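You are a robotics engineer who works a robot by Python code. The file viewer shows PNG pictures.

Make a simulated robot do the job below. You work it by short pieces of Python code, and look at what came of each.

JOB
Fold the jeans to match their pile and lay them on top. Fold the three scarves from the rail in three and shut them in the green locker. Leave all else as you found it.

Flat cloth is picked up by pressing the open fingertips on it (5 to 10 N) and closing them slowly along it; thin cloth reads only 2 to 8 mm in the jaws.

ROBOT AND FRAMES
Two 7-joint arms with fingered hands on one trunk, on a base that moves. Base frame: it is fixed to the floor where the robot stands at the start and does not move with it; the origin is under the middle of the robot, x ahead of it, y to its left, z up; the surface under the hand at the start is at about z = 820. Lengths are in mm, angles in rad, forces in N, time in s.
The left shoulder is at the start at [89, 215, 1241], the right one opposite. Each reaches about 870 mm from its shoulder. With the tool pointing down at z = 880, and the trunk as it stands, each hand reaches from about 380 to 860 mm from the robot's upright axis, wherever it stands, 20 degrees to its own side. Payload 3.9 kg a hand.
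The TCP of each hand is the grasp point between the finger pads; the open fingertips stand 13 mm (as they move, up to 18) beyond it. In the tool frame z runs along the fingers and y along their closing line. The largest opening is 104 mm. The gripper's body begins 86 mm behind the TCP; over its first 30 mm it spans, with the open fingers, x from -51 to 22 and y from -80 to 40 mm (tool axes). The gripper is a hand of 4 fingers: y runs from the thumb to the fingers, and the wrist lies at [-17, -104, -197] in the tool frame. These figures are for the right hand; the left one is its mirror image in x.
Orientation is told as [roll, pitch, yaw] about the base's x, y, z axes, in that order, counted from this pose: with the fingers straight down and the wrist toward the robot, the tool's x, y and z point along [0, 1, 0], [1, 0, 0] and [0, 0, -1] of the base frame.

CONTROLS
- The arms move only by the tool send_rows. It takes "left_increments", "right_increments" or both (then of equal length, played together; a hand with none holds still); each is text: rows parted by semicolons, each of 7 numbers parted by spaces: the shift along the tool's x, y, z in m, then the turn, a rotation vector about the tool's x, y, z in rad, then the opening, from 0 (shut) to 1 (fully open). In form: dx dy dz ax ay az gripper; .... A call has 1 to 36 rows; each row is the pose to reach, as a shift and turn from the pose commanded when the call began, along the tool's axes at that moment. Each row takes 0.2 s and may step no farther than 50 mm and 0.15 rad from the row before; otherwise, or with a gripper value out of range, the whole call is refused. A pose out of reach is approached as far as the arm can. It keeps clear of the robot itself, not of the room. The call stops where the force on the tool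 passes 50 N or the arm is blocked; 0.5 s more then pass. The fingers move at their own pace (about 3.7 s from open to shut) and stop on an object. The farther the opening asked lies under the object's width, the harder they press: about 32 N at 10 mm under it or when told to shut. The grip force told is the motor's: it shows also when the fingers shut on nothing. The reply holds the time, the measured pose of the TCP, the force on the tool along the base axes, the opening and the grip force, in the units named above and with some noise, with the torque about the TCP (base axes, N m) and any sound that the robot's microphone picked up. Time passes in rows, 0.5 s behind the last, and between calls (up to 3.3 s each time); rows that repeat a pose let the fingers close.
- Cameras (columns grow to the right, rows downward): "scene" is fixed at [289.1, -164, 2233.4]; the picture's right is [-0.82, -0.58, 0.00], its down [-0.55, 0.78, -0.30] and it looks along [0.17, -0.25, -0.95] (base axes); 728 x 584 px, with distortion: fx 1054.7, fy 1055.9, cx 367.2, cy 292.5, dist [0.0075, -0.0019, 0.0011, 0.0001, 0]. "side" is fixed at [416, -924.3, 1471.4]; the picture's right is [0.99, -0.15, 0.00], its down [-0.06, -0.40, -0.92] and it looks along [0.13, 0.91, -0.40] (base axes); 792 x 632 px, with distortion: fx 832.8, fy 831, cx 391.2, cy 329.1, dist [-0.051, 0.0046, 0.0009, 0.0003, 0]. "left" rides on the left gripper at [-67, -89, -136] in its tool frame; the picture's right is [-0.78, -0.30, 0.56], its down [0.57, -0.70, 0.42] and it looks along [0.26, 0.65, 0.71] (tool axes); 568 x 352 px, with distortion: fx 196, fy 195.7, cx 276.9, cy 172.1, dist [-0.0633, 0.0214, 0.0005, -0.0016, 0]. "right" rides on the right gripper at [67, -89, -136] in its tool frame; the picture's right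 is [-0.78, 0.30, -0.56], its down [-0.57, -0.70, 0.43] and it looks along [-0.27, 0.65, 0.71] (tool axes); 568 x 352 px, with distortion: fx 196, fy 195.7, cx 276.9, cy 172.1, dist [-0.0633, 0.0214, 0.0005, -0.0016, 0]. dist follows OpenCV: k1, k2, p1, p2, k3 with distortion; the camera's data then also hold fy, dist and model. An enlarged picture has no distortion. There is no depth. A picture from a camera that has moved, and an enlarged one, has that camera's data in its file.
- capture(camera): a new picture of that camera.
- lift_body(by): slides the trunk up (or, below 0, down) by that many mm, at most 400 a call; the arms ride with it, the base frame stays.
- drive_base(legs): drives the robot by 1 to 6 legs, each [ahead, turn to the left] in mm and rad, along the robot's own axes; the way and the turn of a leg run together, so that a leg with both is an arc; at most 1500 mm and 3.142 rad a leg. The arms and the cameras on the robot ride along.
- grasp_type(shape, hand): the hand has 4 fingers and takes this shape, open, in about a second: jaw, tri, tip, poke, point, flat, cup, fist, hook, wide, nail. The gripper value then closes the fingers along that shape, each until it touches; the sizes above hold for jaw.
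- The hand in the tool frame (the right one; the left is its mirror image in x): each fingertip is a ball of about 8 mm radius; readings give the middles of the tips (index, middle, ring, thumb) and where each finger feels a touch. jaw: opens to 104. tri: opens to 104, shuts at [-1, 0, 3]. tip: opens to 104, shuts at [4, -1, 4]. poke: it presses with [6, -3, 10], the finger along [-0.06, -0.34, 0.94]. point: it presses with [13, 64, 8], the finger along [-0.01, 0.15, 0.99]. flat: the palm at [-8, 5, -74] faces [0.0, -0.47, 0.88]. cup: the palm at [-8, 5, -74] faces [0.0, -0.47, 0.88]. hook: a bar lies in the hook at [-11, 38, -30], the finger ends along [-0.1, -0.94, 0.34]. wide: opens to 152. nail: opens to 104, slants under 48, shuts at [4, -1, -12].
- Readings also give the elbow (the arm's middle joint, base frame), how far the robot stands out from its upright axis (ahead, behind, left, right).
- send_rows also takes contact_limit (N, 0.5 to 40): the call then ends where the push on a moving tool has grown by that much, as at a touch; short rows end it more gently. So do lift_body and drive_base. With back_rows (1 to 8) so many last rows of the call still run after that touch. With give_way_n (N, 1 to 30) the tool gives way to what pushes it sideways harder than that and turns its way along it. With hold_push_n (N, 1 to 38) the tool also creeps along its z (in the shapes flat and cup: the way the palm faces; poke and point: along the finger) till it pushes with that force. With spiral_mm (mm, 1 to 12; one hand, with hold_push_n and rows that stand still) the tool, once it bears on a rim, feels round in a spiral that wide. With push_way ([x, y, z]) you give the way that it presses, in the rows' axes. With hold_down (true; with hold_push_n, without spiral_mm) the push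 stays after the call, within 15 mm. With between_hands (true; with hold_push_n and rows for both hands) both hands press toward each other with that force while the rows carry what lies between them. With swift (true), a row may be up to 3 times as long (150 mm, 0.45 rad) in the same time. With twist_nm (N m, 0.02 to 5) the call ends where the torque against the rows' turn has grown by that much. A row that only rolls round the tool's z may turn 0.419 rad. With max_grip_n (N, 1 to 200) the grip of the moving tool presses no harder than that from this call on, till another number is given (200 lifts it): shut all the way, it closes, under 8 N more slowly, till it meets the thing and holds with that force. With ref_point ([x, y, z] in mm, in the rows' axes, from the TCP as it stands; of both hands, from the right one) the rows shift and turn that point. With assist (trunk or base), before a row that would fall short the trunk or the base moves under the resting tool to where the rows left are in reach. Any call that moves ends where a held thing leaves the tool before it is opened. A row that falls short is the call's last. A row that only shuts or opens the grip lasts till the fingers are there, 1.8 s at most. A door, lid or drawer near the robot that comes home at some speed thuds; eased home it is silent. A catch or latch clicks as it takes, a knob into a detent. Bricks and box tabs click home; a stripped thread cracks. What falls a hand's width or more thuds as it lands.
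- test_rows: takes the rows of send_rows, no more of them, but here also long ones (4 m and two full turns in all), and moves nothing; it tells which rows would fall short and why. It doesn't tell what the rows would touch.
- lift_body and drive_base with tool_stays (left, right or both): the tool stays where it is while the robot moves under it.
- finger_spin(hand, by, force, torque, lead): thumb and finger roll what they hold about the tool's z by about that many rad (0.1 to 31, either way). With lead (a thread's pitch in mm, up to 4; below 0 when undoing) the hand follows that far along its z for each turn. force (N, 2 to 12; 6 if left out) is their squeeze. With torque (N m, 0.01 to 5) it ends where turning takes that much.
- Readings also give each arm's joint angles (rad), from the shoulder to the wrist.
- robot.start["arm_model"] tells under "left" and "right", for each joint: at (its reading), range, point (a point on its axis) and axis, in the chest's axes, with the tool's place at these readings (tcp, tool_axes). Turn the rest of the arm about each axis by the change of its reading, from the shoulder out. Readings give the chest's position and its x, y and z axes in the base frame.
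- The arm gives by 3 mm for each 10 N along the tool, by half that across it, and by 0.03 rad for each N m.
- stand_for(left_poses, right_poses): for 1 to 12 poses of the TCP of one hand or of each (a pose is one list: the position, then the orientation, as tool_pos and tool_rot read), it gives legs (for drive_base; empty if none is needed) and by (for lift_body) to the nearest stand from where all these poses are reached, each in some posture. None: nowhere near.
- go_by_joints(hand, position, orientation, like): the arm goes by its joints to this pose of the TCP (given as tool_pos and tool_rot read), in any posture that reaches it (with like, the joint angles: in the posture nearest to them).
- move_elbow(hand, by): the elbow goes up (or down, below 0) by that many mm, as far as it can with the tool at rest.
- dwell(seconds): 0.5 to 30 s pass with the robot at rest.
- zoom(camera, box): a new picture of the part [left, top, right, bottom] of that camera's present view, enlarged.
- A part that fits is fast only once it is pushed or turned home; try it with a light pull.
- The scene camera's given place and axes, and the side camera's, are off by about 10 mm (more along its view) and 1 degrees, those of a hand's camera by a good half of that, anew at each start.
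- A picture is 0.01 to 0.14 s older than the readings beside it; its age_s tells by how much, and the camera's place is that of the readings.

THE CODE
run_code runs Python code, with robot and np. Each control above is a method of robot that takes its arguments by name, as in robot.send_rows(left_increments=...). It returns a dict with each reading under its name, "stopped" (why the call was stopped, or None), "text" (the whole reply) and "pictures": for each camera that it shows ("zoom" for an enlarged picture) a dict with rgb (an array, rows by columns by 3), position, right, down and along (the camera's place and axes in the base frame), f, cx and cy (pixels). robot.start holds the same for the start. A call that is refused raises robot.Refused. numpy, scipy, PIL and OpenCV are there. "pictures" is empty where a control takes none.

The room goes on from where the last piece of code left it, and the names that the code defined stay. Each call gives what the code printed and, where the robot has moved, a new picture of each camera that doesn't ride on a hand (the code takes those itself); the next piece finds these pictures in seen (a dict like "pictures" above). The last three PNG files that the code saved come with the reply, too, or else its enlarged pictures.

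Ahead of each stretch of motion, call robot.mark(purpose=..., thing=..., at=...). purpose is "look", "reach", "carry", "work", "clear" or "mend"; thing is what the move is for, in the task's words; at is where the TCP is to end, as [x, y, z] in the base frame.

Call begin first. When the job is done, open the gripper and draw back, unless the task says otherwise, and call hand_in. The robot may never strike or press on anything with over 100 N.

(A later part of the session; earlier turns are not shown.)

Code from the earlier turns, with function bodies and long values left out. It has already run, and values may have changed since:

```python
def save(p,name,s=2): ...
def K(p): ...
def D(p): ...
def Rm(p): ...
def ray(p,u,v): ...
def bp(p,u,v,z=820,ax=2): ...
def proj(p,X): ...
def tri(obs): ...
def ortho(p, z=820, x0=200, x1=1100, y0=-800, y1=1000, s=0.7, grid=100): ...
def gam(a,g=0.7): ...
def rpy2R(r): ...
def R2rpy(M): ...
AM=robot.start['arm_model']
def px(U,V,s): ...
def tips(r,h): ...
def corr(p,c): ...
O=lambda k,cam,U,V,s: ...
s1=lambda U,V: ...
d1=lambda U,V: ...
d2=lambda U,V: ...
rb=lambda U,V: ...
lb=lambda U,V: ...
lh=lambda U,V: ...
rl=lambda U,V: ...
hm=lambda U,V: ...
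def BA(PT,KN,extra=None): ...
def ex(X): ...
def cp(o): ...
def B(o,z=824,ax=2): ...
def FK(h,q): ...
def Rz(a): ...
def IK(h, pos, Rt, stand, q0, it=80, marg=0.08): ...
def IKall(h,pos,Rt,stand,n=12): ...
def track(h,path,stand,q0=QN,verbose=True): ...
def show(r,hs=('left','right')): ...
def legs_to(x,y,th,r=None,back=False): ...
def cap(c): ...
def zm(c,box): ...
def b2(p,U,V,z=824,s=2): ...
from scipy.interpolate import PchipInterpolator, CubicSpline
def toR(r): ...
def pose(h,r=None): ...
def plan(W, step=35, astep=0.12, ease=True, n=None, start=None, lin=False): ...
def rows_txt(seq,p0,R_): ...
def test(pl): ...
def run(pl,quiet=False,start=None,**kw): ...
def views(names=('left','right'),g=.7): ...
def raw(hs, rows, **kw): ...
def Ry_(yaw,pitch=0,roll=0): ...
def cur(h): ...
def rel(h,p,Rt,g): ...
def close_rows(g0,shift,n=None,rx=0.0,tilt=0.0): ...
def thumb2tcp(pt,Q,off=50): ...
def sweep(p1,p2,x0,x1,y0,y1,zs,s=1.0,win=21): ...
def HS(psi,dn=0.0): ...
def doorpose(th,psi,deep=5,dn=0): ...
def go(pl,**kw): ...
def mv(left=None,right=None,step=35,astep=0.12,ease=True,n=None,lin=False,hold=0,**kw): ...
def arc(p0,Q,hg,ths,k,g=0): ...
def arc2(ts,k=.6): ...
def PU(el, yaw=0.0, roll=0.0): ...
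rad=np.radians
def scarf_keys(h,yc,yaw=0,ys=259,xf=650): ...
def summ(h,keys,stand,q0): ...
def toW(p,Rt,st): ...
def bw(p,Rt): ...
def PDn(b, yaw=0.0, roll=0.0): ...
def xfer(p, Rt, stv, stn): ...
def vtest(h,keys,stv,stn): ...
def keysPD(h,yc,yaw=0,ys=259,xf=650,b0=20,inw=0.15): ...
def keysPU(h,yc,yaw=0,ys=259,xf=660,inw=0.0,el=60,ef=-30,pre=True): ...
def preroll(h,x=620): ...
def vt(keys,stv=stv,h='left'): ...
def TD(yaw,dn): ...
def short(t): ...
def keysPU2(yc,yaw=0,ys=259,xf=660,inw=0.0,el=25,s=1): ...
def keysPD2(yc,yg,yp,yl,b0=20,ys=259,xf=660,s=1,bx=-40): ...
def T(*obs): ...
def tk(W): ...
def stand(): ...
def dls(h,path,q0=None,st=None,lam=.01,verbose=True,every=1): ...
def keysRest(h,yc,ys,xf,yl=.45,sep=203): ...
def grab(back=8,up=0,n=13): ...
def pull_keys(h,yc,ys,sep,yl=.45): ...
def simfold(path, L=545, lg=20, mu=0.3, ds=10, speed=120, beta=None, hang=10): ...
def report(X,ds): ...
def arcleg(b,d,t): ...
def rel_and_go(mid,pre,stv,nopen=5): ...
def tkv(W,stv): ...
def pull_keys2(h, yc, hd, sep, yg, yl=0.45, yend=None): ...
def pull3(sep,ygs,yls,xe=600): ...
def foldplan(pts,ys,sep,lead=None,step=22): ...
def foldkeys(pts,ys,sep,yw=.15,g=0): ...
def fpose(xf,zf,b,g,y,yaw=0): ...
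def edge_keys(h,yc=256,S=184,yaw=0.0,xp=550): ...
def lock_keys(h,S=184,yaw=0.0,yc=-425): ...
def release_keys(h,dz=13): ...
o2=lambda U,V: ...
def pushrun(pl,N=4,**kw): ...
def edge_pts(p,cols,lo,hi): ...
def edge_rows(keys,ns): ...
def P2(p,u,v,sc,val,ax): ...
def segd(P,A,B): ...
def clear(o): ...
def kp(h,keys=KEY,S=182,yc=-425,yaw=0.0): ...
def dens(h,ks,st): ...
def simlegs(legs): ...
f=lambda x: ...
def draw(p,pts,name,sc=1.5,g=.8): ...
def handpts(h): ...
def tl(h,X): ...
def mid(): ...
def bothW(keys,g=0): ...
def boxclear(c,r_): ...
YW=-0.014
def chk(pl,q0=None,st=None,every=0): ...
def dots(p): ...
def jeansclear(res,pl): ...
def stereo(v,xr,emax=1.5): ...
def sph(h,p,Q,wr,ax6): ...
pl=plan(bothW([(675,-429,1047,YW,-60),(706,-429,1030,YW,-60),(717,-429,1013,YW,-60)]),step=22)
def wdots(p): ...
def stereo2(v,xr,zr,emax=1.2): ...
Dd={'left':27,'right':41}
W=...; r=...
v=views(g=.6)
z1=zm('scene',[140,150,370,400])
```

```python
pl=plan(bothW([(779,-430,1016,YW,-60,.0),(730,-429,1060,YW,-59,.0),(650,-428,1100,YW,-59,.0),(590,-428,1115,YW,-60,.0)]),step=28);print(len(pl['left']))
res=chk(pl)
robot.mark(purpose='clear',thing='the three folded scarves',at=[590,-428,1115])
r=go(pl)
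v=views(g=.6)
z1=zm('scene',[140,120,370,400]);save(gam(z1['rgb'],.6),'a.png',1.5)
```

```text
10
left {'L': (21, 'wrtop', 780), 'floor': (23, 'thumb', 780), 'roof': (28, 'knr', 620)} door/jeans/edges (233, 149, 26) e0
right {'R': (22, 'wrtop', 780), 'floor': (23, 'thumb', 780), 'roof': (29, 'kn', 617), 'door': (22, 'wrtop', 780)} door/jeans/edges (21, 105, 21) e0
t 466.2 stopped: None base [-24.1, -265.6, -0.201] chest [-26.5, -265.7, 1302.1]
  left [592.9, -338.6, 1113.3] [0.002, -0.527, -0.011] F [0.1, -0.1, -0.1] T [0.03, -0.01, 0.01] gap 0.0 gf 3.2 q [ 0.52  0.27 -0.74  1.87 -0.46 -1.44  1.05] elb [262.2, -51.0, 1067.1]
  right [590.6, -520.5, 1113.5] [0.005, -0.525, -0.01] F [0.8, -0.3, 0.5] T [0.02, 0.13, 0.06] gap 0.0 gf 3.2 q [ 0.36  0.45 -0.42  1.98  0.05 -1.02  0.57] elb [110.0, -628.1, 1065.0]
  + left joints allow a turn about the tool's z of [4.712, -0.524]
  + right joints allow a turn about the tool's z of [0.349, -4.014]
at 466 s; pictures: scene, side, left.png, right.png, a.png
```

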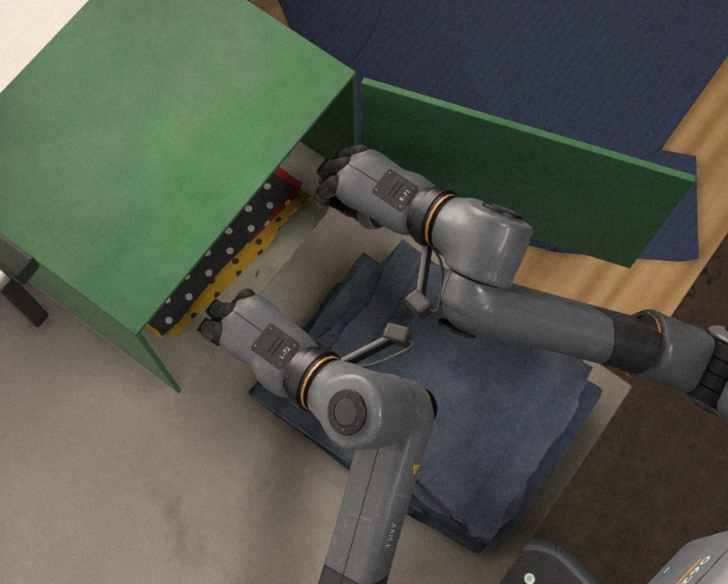

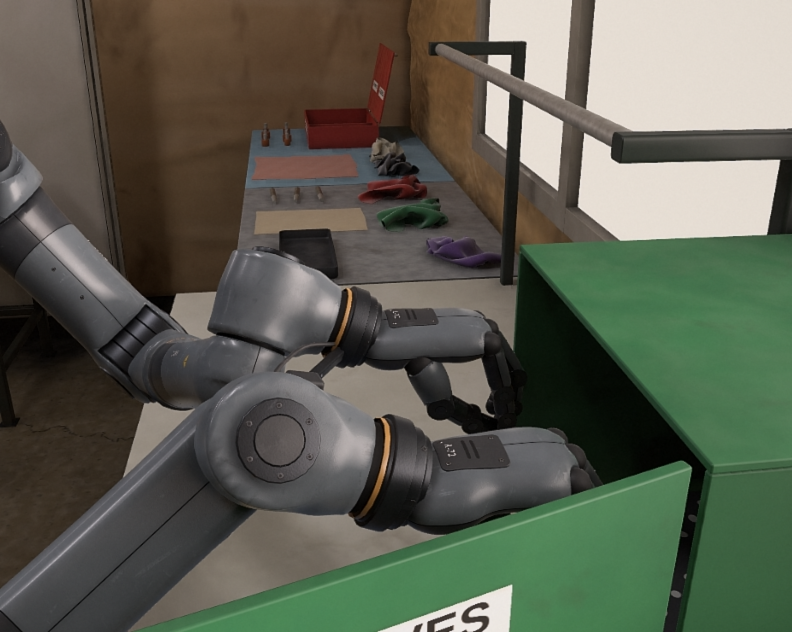

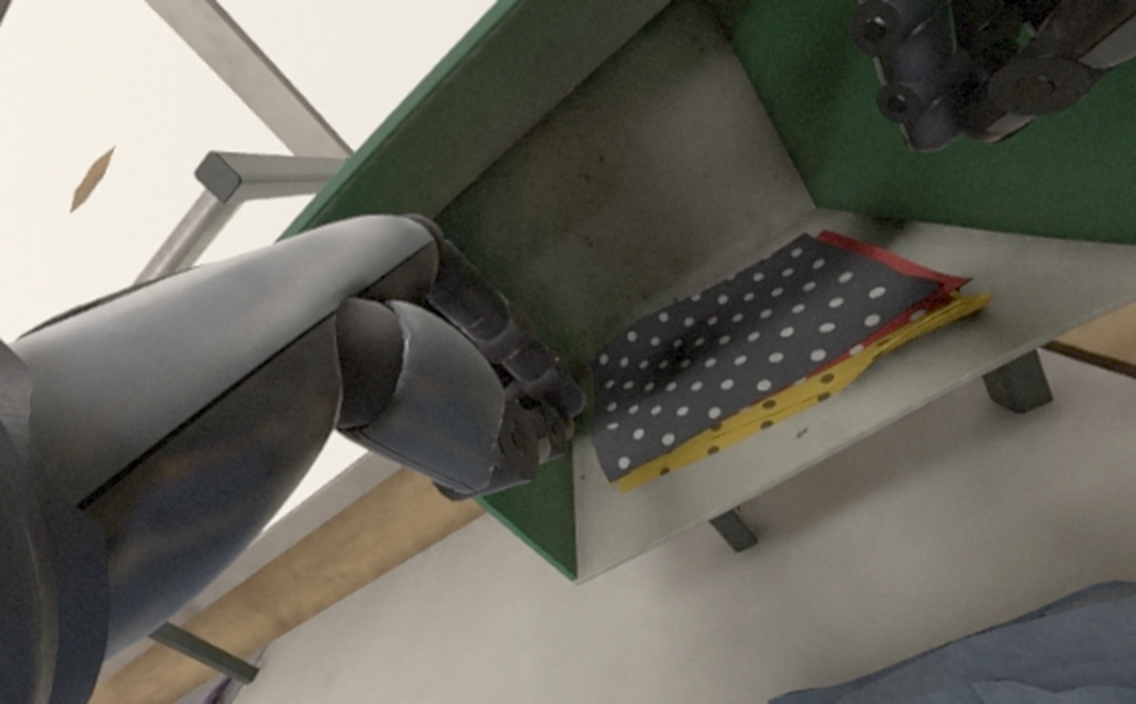

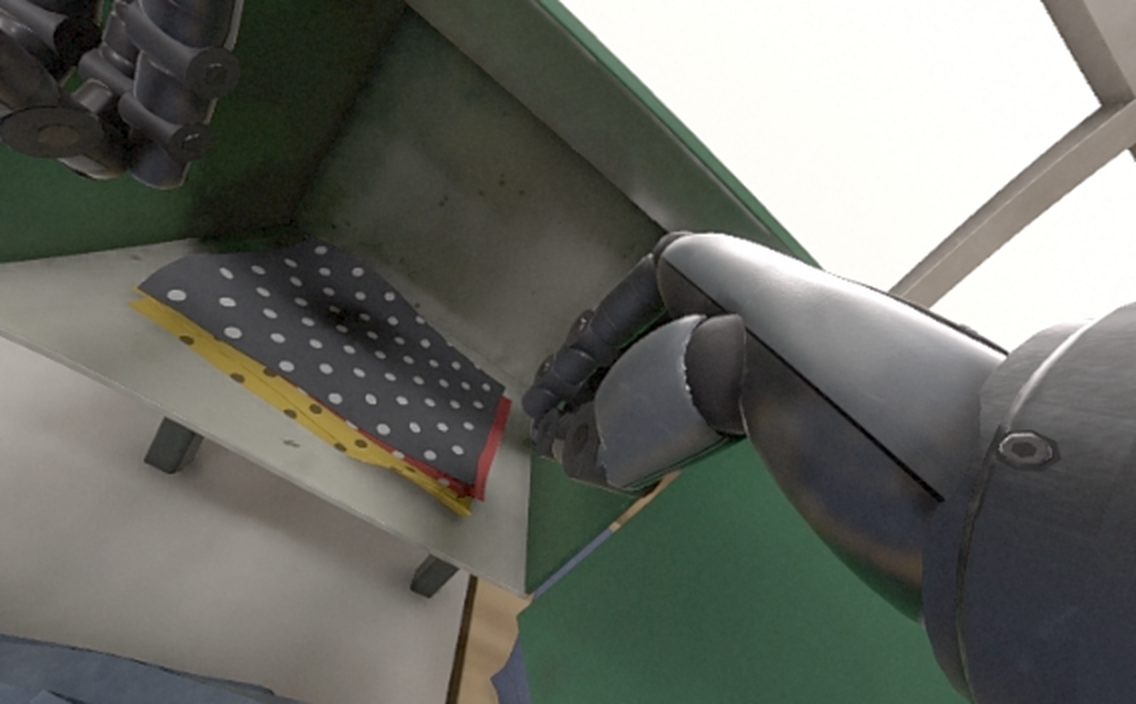

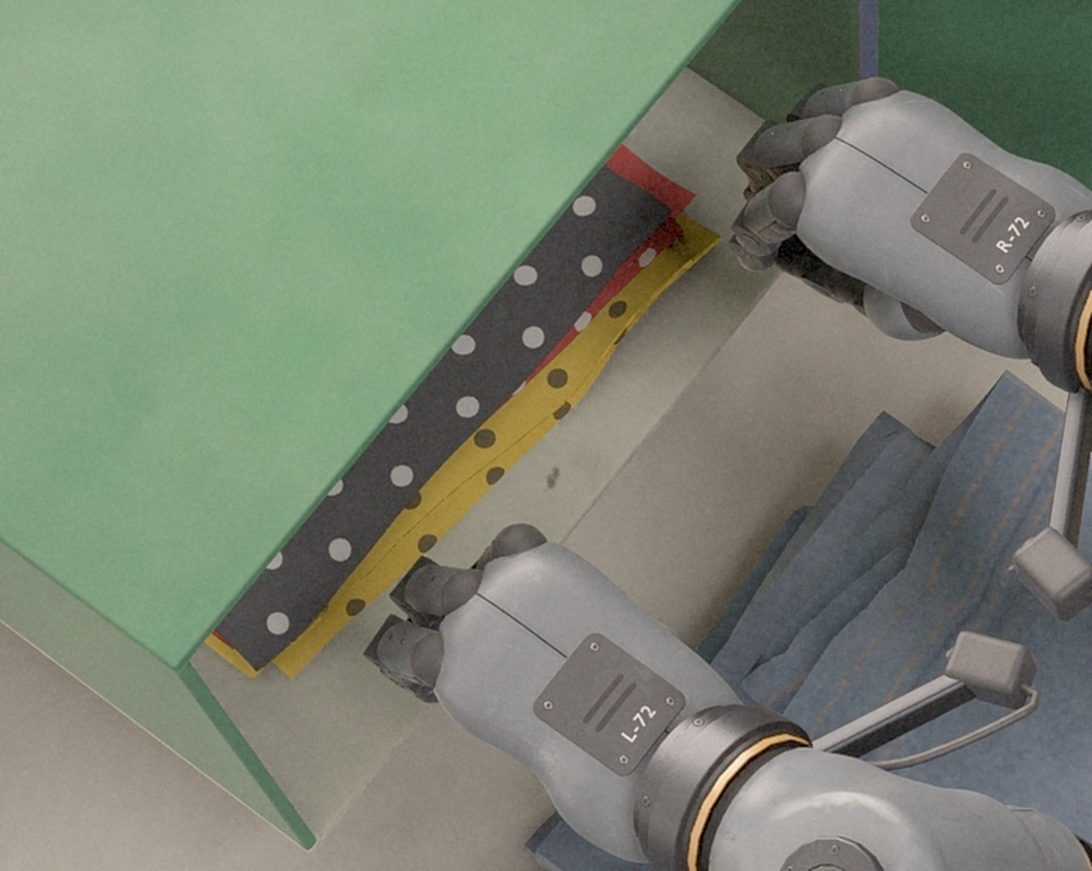

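```python
a=zm('left',[280,90,510,260]);save(gam(a['rgb'],.55),'a.png',2)
b=zm('right',[50,100,280,270]);save(gam(b['rgb'],.55),'b.png',2)
o=np.hstack([ortho(v[c],z=988,x0=600,x1=930,y0=-620,y1=-240,s=1.6,grid=50) for c in ('left','right')]);save(o,'c.png',1)
for u,v_ in ((720,238),(600,380),(428,550),(291,679),(695,196)): print(P2(z1,u,v_,1.5,983,2))
```

```text
[ 652. -544.  983.]
[ 654. -466.  983.]
[ 666. -368.  983.]
[ 677. -295.  983.]
[ 671. -553.  983.]
at 466 s; pictures: a.png, b.png, c.png
```

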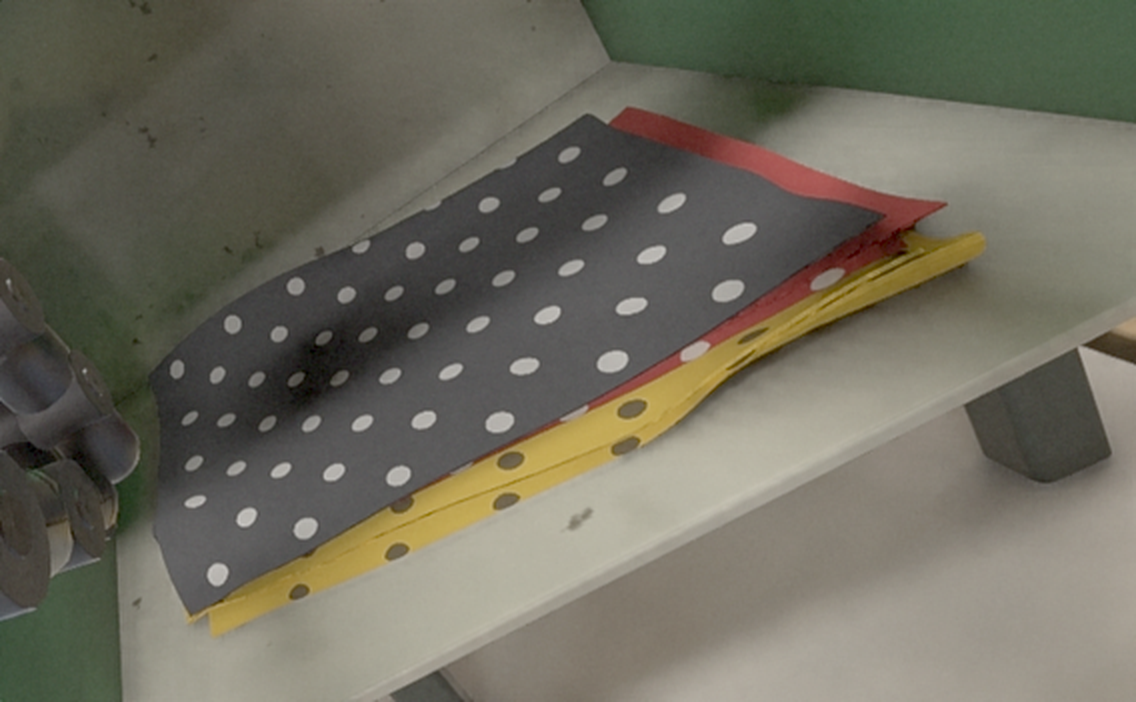

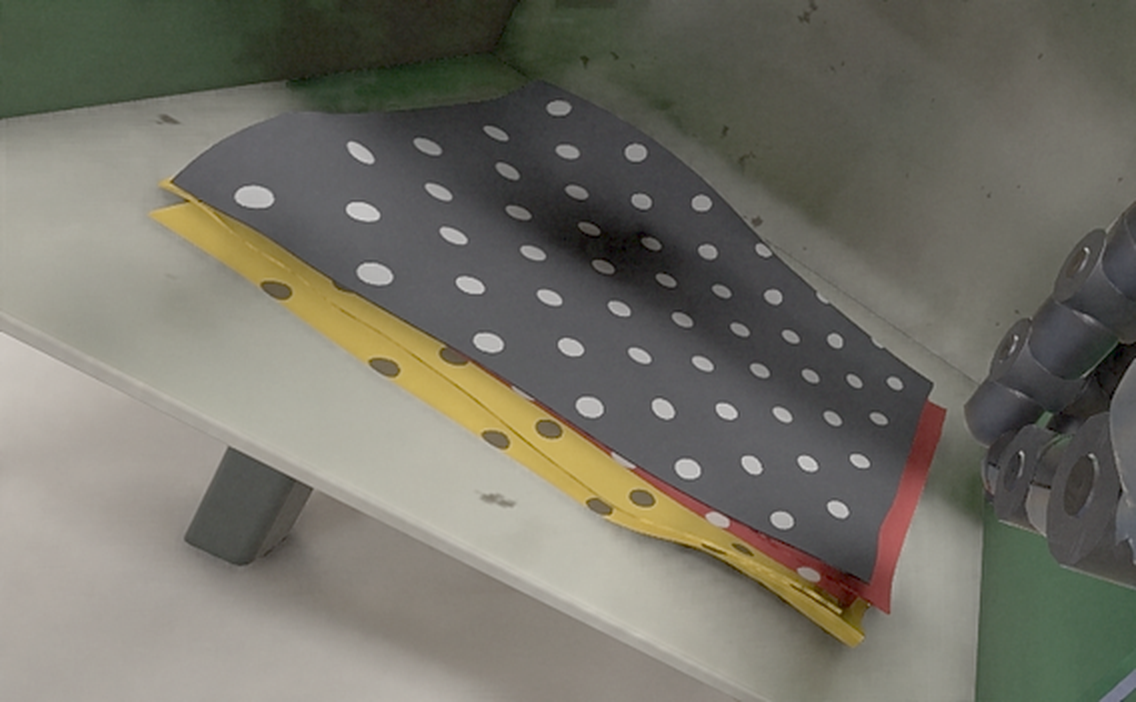

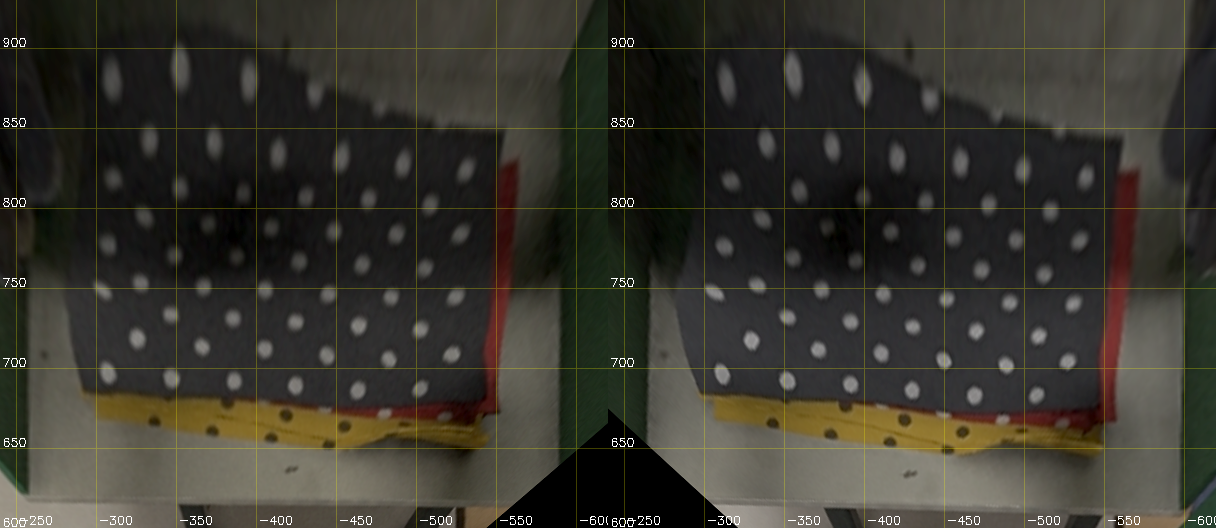

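```python
sc=cap('scene');sd=cap('side')
z1=zm('scene',[340,50,728,300]);save(gam(z1['rgb'],.7),'a.png',1.7)
print('door top corners',[bp(sc,u,v_,1243).round(0) for u,v_ in ((364,78),(362,83),(696,176),(693,181))])
HG=np.array([618.,-602-4])  # reckoned
def du(t): return np.array([-np.sin(t),np.cos(t)])
def dn(t): return np.array([-np.cos(t),-np.sin(t)])
def dkey(tdeg,r_,c,z,b,psi,g=0):
    t=rad(tdeg);p=HG+r_*du(t)+(5+c)*dn(t);return (np.array([p[0],p[1],z]),PDn(rad(b),psi),g)
def doordist(c,t):
    A=HG;B=HG+356*du(t);d=np.hypot(max(0,segd(c[:2],A,B)-5),max(0,c[2]-1242,970-c[2]))
    Hh=HG+321*du(t)+42*dn(t);dh=np.hypot(max(0,np.linalg.norm(c[:2]-Hh)-7),max(0,c[2]-1160,1055-c[2]))
    return min(d,dh)
def sph2(h,p,Q,a):
    m=1 if h=='right' else -1;t=lambda x,y,z:p+Q@np.array([m*x,y,z]);ax=a[3][5]*m;wr=a[2][5];el=a[2][3];sh=a[2][1]
    S_=[('idx',t(7,8,4),8),('mid',t(-11,8,4),8),('ring',t(-30,8,0),8),('th',t(0,-9,3),8),('dipi',t(9,22,-11),10),('dipm',t(-11,25,-11),10),('dipr',t(-33,20,-14),10),('pipi',t(11,38,-38),11),('pipm',t(-11,46,-37),11),('pipr',t(-35,40,-38),11),
        ('th1',t(3,-20,-17),10),('th2',t(6,-43,-45),12),('thb',t(12,-35,-85),18),('cam',t(67,-95,-150),22),('flange',wr+65*(Q@[0,.66,.75]),42),('wr',wr,48),('fork',wr-72*ax,43)]
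    fk=wr-65*ax
    S_+=[('fore',el+(fk-el)*f,42) for f in (.25,.5,.75)]+[('elb',el,60),('upper',(sh+el)/2,58)]
    return S_
def doorsim(keys,ths,st=None,q0=None,start=None,every=3,step=25):
    pl=plan({'right':keys},step=step,astep=.09,start=start)['right']
    o=dls('right',[(p,Q) for p,Q,g in pl],st=st,q0=q0,verbose=False);th=rad(ths);rg=np.array(AM['right']['range'])
    for n,((p,Q,g),a) in enumerate(zip(pl,o)):
        S_=sph2('right',p,Q,a)
        for _ in range(400):
            d=sorted((doordist(c,th)-r_,nm) for nm,c,r_ in S_)
            if d[0][0]<0 and th>-.05: th-=.003
            else: break
        far=[x for x in d if x[1] in('thb','cam','flange','wr','fork','fore','elb','upper')][0]
        if n%every==0 or n==len(pl)-1: print(p.round(0),'e%.0f'%a[1],a[0].round(2),'elb',a[2][3].round(0),'door %.0f'%np.degrees(th),d[0][1],round(d[0][0]),far[1],round(far[0]))
    return pl,o
KD=[([545,-545,1200],PDn(rad(-60),0),0),([490,-590,1280],PDn(rad(-60),.05),0),([462,-680,1285],PDn(rad(-60),.15),0),dkey(105,190,30,1222,-60,.15),
    dkey(90,200,20,1222,-60,.1),dkey(65,225,20,1220,-60,0),dkey(40,255,20,1215,-56,0),dkey(20,275,20,1208,-50,0),dkey(5,285,18,1200,-45,0)]
_=doorsim(KD,105,every=2)
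```

```text
door top corners [array([ 611., -604., 1243.]), array([ 610., -598., 1243.]), array([ 270., -711., 1243.]), array([ 270., -704., 1243.])]
[ 585. -523. 1125.] e0 [ 0.37  0.46 -0.41  2.01  0.07 -1.05  0.56] elb [ 110. -632. 1067.] door 105 pipr 35 flange 59
[ 564. -534. 1167.] e0 [ 0.39  0.51 -0.35  2.13  0.16 -1.17  0.54] elb [ 112. -646. 1077.] door 105 pipr 30 flange 57
[ 541. -548. 1207.] e0 [ 0.41  0.56 -0.27  2.23  0.27 -1.28  0.51] elb [ 114. -661. 1088.] door 105 dipr 27 flange 66
[ 514. -565. 1253.] e0 [ 0.45  0.61 -0.14  2.31  0.42 -1.39  0.47] elb [ 119. -677. 1103.] door 105 ring 26 fore 65
[ 490. -589. 1280.] e0 [ 0.44  0.65 -0.    2.36  0.58 -1.45  0.41] elb [ 114. -689. 1112.] door 105 ring 36 fore 58
[ 475. -640. 1284.] e0 [ 0.38  0.68  0.2   2.33  0.78 -1.43  0.25] elb [  93. -698. 1111.] door 105 th 27 fore 52
[ 462. -680. 1285.] e0 [ 0.35  0.69  0.35  2.27  0.95 -1.44  0.1 ] elb [  81. -704. 1112.] door 105 th 36 fore 56
[ 448. -688. 1231.] e0 [ 0.18  0.61  0.37  2.32  0.93 -1.36  0.01] elb [  43. -682. 1081.] door 105 th2 7 thb 29
[ 429. -666. 1222.] e0 [ 0.11  0.57  0.34  2.43  0.85 -1.36  0.06] elb [  24. -670. 1069.] door 100 th2 1 thb 19
[ 414. -614. 1222.] e43 [ 0.07  0.52  0.2   2.48  0.64 -1.4   0.21] elb [  17. -654. 1057.] door 85 dipi 0 thb 24
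[ 406. -565. 1221.] e86 [ 0.08  0.41 -0.02  2.48  0.35 -1.5   0.28] elb [  27. -620. 1040.] door 72 dipi 0 fork 23
[ 405. -517. 1219.] e84 [ 0.12  0.17 -0.28  2.48 -0.01 -1.59  0.22] elb [  53. -550. 1021.] door 60 dipi 0 fork 25
[ 417. -469. 1217.] e47 [ 0.12 -0.03 -0.48  2.48 -0.29 -1.54  0.15] elb [  63. -485. 1019.] door 48 dipi 1 thb 54
[ 436. -425. 1215.] e3 [ 0.13 -0.1  -0.62  2.48 -0.44 -1.45  0.21] elb [  65. -463. 1021.] door 38 dipi 0 thb 64
[ 465. -386. 1212.] e0 [ 0.15 -0.12 -0.69  2.35 -0.54 -1.32  0.31] elb [  71. -456. 1024.] door 29 dipi 0 thb 72
[ 503. -355. 1208.] e0 [ 0.2  -0.15 -0.7   2.19 -0.59 -1.2   0.4 ] elb [  86. -450. 1029.] door 19 dipi 0 thb 78
[ 545. -332. 1203.] e0 [ 0.27 -0.18 -0.67  2.01 -0.64 -1.06  0.49] elb [ 104. -445. 1036.] door 10 dipi 0 thb 81
[ 570. -324. 1200.] e0 [ 0.31 -0.19 -0.64  1.91 -0.66 -0.99  0.54] elb [ 116. -443. 1041.] door 5 dipm 0 thb 79
at 466 s; pictures: a.png
```

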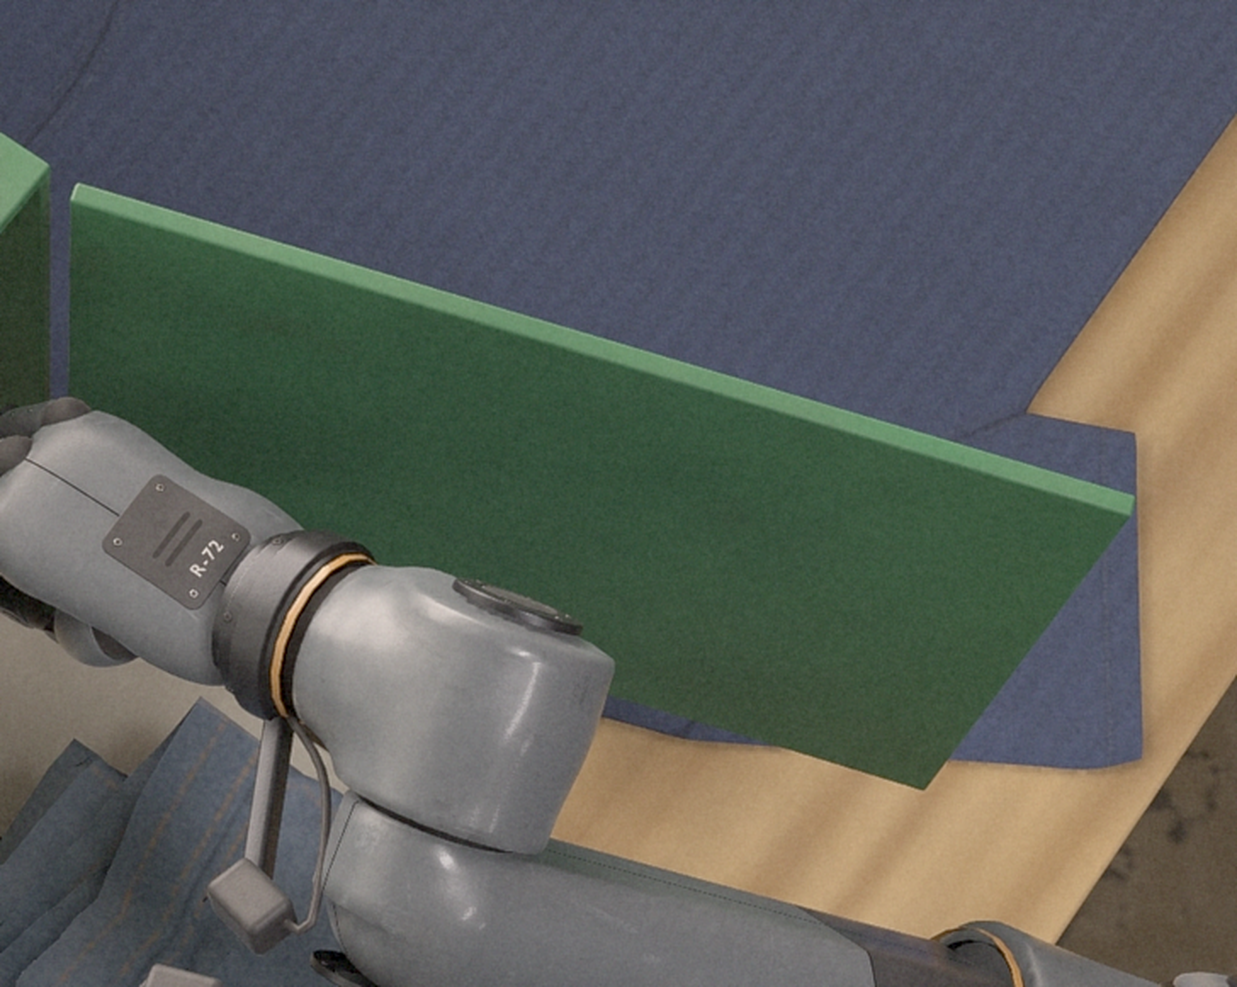

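```python
HG=np.array([616.,-601-4]);TH0=107.5
stb=arcleg(stand(),-130,0);print(stb)
s0={h:xfer(*pose(h),stand(),stb) for h in ('left','right')};print(s0['left'][0],s0['right'][0])
KD=[([452,-520,1200],PDn(rad(-60),0),0),([440,-590,1282],PDn(rad(-61),.1),0),([428,-685,1287],PDn(rad(-63),.22),0),dkey(TH0,215,34,1224,-63,.25),
    dkey(90,220,20,1222,-62,.15),dkey(65,235,20,1220,-60,0.03),dkey(40,260,20,1215,-56,0),dkey(20,278,20,1208,-50,0),dkey(6,288,18,1200,-45,0)]
plr,o=doorsim(KD,TH0,st=stb,start={'right':s0['right']},every=2)
KL=[([440,-230,1105],PDn(rad(-58),.0),.5),([400,-120,1090],PDn(rad(-55),-.1),1),([385,-70,1085],PDn(rad(-55),-.15),1)]
pll=plan({'left':KL},start={'left':s0['left']})['left'];o=dls('left',[(p,Q) for p,Q,g in pll],st=stb,every=3)
print(tkv({'right':[k[:2] for k in KD]},stb));print(tkv({'left':[k[:2] for k in KL]},stb))
```

```text
(np.float64(-153.8827644063403), np.float64(-239.74559127626287), -0.201, 1302.1)
[ 465.517 -312.646 1113.3  ] [ 463.217 -494.546 1113.5  ]
[ 462. -496. 1126.] e0 [ 0.38  0.46 -0.41  2.    0.07 -1.05  0.56] elb [ -13. -605. 1069.] door 108 pipr 96 flange 126
[ 455. -509. 1174.] e0 [ 0.45  0.5  -0.35  2.06  0.18 -1.16  0.53] elb [   2. -619. 1085.] door 108 pipr 85 flange 118
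[ 450. -529. 1219.] e0 [ 0.52  0.56 -0.26  2.09  0.33 -1.24  0.48] elb [  15. -635. 1104.] door 108 dipr 73 flange 114
[ 444. -560. 1264.] e0 [ 0.59  0.63 -0.14  2.08  0.53 -1.31  0.38] elb [  26. -654. 1130.] door 108 ring 56 flange 117
[ 439. -599. 1283.] e0 [ 0.61  0.69 -0.02  2.03  0.71 -1.32  0.26] elb [  23. -670. 1144.] door 108 ring 42 thb 108
[ 432. -655. 1286.] e0 [ 0.6   0.76  0.1   1.93  0.92 -1.32  0.08] elb [  12. -686. 1156.] door 108 th 30 thb 88
[ 427. -691. 1280.] e0 [ 0.6   0.79  0.18  1.84  1.05 -1.32 -0.07] elb [   6. -694. 1163.] door 108 th 29 thb 80
[ 423. -707. 1225.] e0 [ 0.48  0.75  0.2   1.83  1.07 -1.25 -0.18] elb [ -16. -687. 1137.] door 108 th2 13 thb 28
[ 407. -673. 1223.] e0 [ 0.4   0.71  0.18  2.    0.95 -1.24 -0.03] elb [ -33. -679. 1119.] door 102 dipi 0 thb 22
[ 395. -617. 1222.] e0 [ 0.35  0.66  0.07  2.17  0.74 -1.26  0.17] elb [ -39. -664. 1101.] door 86 dipi 0 thb 27
[ 393. -567. 1221.] e0 [ 0.36  0.6  -0.07  2.26  0.51 -1.29  0.33] elb [ -32. -649. 1091.] door 73 dipi 0 thb 35
[ 393. -518. 1220.] e0 [ 0.39  0.54 -0.23  2.3   0.29 -1.33  0.47] elb [ -18. -631. 1083.] door 62 dipi 0 thb 43
[ 406. -470. 1218.] e0 [ 0.45  0.48 -0.38  2.27  0.12 -1.33  0.57] elb [   2. -612. 1080.] door 50 dipi 1 thb 54
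[ 428. -425. 1215.] e0 [ 0.52  0.4  -0.51  2.17 -0.03 -1.31  0.65] elb [  26. -589. 1082.] door 39 dipi 1 thb 63
[ 457. -386. 1212.] e0 [ 0.58  0.33 -0.59  2.04 -0.15 -1.24  0.73] elb [  46. -567. 1085.] door 30 dipi 1 thb 71
[ 496. -353. 1208.] e0 [ 0.66  0.26 -0.65  1.86 -0.25 -1.13  0.8 ] elb [  67. -545. 1093.] door 20 dipi 1 thb 78
[ 538. -330. 1203.] e0 [ 0.73  0.19 -0.67  1.65 -0.34 -0.99  0.89] elb [  85. -525. 1104.] door 11 dipi 0 thb 81
[ 563. -321. 1200.] e0 [ 0.77  0.16 -0.67  1.52 -0.39 -0.91  0.95] elb [  95. -514. 1112.] door 6 dipm 1 thb 78
   l [ 461. -296. 1112.] e0 [ 0.47  0.31 -0.73  1.92 -0.47 -1.44  1.05] elb [ 128.  -11. 1063.] wr [ 271. -278. 1228.] ax6z -0.80
   l [ 429. -200. 1101.] e0 [ 0.18  0.54 -0.63  2.21 -0.46 -1.31  1.03] elb [  63.   78. 1055.] wr [ 235. -178. 1210.] ax6z -0.80
   l [ 395. -104. 1088.] e0 [-0.23  0.8  -0.36  2.41 -0.38 -0.95  1.06] elb [ -37.  168. 1094.] wr [ 200.  -65. 1189.] ax6z -0.83
   l [ 385.  -70. 1085.] e0 [-0.39  0.87 -0.22  2.44 -0.31 -0.8   1.07] elb [ -73.  189. 1119.] wr [ 191.  -24. 1186.] ax6z -0.83
right hand would fall short: row 8, 9 (row 8: the arm would meet the other arm; short by 64.0 mm and 0.07 rad; the last pose is in reach with the trunk moved by -150.0 mm; with assist the robot looks for a place from which the rows are in reach)
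right 
every row is in reach
left
at 466 s; pictures: scene, side
```

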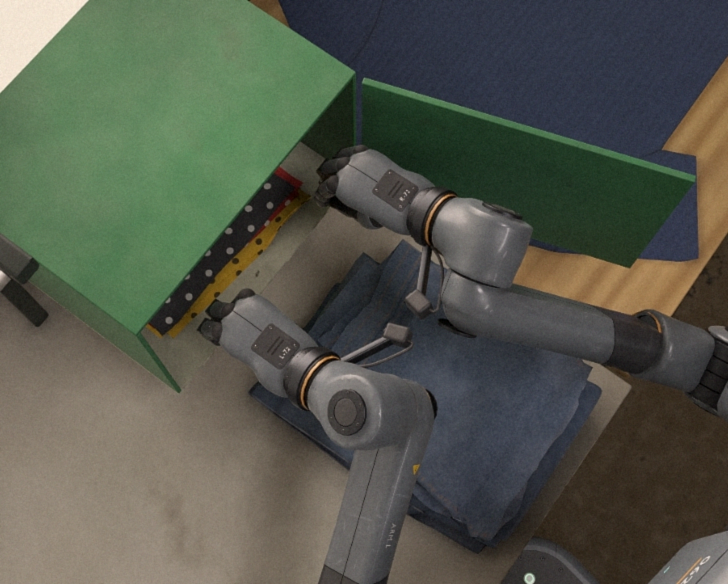

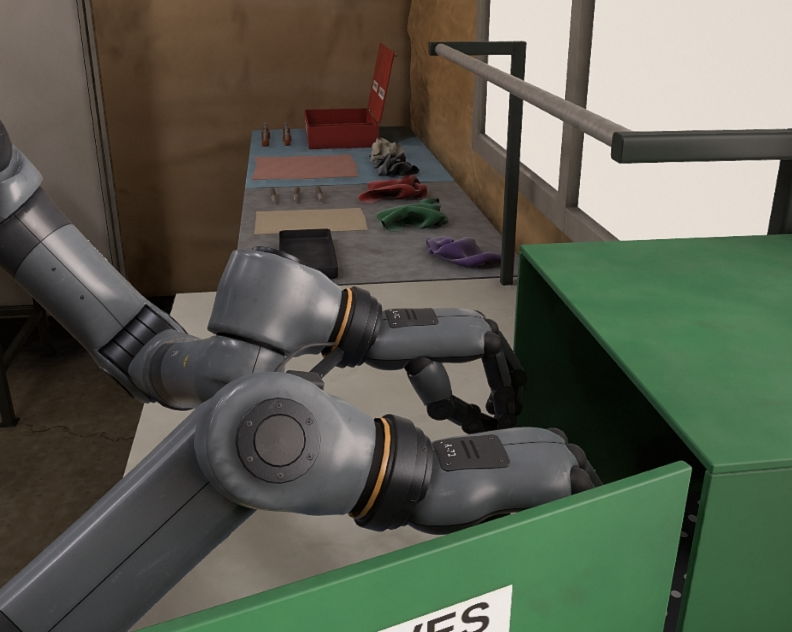

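```python
robot.mark(purpose='reach',thing='the green locker door',at=[423,-705,1224])
r=show(robot.drive_base(legs=[[-130,0]]))
KR=[([452,-525,1205],PDn(rad(-60),0),0),([440,-595,1282],PDn(rad(-61),.1),0),([428,-688,1285],PDn(rad(-63),.22),0),dkey(TH0,215,34,1224,-63,.25)]
KL=[([455,-230,1108],PDn(rad(-58),0),1),([445,-150,1100],PDn(rad(-56),-.05),1),([435,-85,1092],PDn(rad(-55),-.1),1),([432,-60,1090],PDn(rad(-55),-.12),1)]
pl=plan({'left':KL,'right':KR},step=30);print(len(pl['left']))
r=go(pl)
z1=zm('scene',[440,60,728,300]);save(gam(z1['rgb'],.7),'a.png',1.5)
```

```text
t 468.1 stopped: None base [-152.9, -237.3, -0.195] chest [-153.1, -240.9, 1301.9]
  left [466.6, -314.0, 1113.0] [0.002, -0.52, -0.014] F [-0.1, 0.0, -0.6] T [0.01, -0.09, -0.01] gap 0.0 gf 3.4 q [ 0.52  0.27 -0.74  1.87 -0.46 -1.45  1.05] elb [136.0, -27.0, 1067.1]
  right [463.2, -496.3, 1113.4] [0.005, -0.525, -0.01] F [1.1, -0.6, 0.4] T [0.04, 0.13, 0.11] gap 0.0 gf 3.0 q [ 0.36  0.45 -0.42  1.98  0.05 -1.02  0.57] elb [-18.1, -603.0, 1065.0]
14
t 471.4 stopped: None base [-152.9, -237.3, -0.195] chest [-153.6, -240.4, 1301.9]
  left [431.3, -59.2, 1090.2] [0.0, -0.614, -0.12] F [-0.1, -0.2, 0.1] T [0.04, 0.0, 0.04] gap 96.5 gf 0.2 q [-0.24  0.82 -0.2   2.33 -0.2  -0.82  0.97] elb [-37.1, 174.9, 1101.1]
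  right [422.2, -706.5, 1224.1] [-0.002, -0.476, 0.246] F [0.0, -0.2, 0.9] T [-0.01, 0.11, 0.05] gap 0.0 gf 3.0 q [ 0.47  0.74  0.22  1.84  1.07 -1.25 -0.18] elb [-18.1, -687.0, 1135.0]
  + left joints allow a turn about the tool's z of [1.047, -1.92]
  + right joints allow a turn about the tool's z of [3.84, -2.967]
at 472 s; pictures: scene, side, a.png
```

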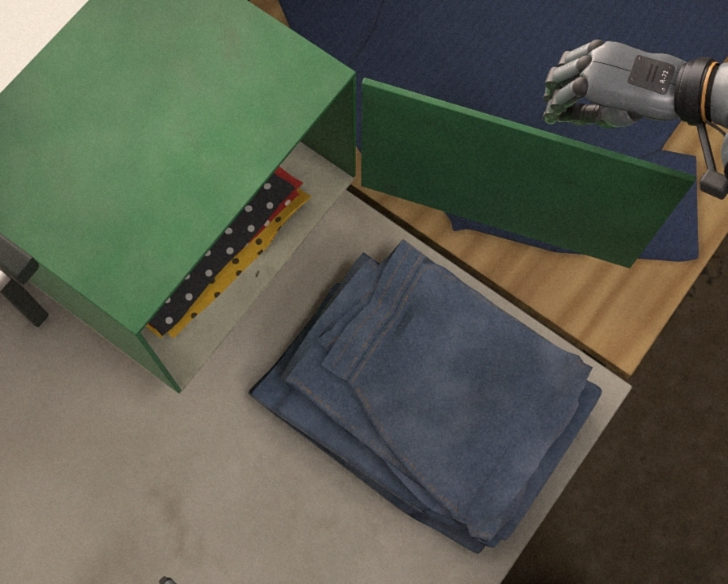

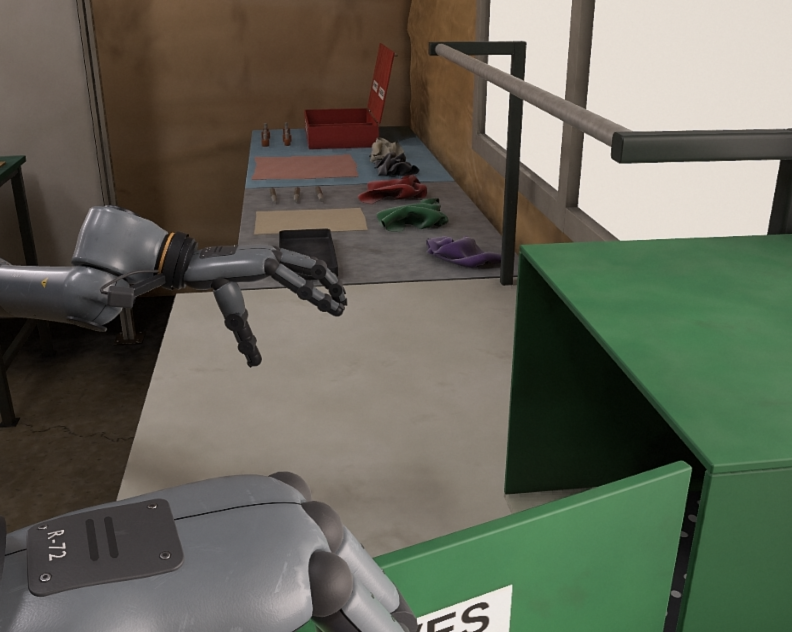

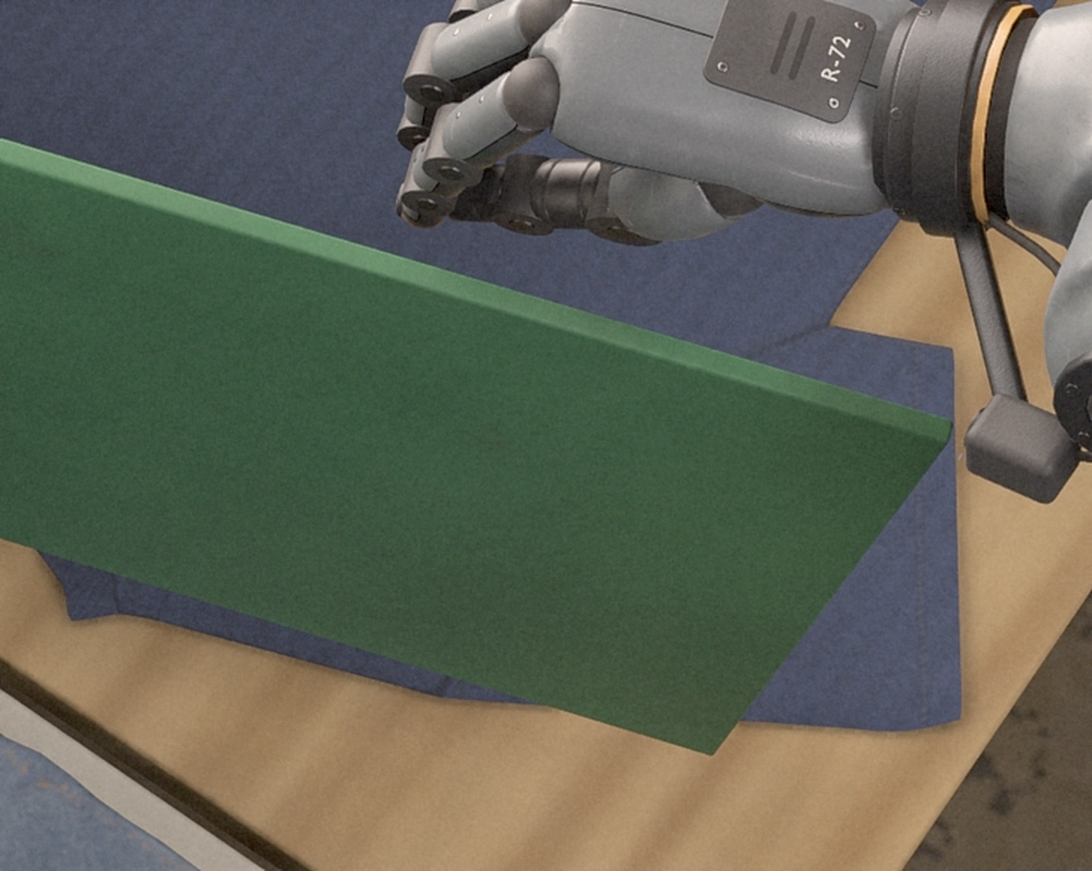

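```python
kt=np.array([TH0+3.5,90,65,40,20,6]);kr=[215,220,235,256,270,276];kc=[20,20,20,20,20,18];kz=[1224,1222,1220,1215,1209,1203];kb=[-63,-62,-60,-56,-50,-46];kp_=[.25,.15,.03,0,0,0]
def dk(t):
    f=lambda a:float(PchipInterpolator(kt[::-1],np.array(a,float)[::-1])(t))
    return dkey(t,f(kr),f(kc),f(kz),f(kb),f(kp_))
w=np.r_[[.3,.45,.65,.85],np.ones(13),np.linspace(.92,.25,11)];ts=kt[0]-(kt[0]-6)*np.cumsum(w)/w.sum()
pl={'right':[dk(max(6,t)) for t in ts]}
print(len(ts),np.linalg.norm(np.diff([pose('right')[0]]+[k[0] for k in pl['right']],axis=0),axis=1).round(0))
robot.mark(purpose='work',thing='the green locker door',at=[592,-328,1203])
r=go(pl)
print(r['text'][-300:])
v=views(g=.7)
```

```text
28 [ 6.  8. 12. 16. 19. 19. 19. 19. 20. 20. 20. 21. 21. 22. 22. 22. 22. 21. 20. 18. 17. 15. 14. 13. 11.  9.  8.  6.]
t 477.8 stopped: None base [-152.9, -237.3, -0.195] chest [-153.5, -240.5, 1301.7]
  right [562.9, -332.5, 1202.0] [0.002, -0.764, 0.0] F [1.0, -0.7, 0.1] T [0.03, 0.07, 0.15] gap 0.0 gf 3.0 q [ 0.8   0.23 -0.7   1.56 -0.32 -0.94  0.97] elb [100.0, -533.1, 1119.9]
  + right joints allow a turn about the tool's z of [1.047, -4.014]
ut the tool's z of: [1.047, -4.014]
trunk travel left (down, up): [-755.0, 185.0]
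robot x, y, heading: [-152.9, -237.3, -0.195]
stands out: [740.0, 240.0, 510.0, 300.0]
chest position: [-153.5, -240.5, 1301.7]
chest axes: [[0.9806, -0.1959, -0.0002], [0.1959, 0.9806, -0.0002], [0.0003, 0.0001, 1.0]]
at 479 s; pictures: scene, side, left.png, right.png
```

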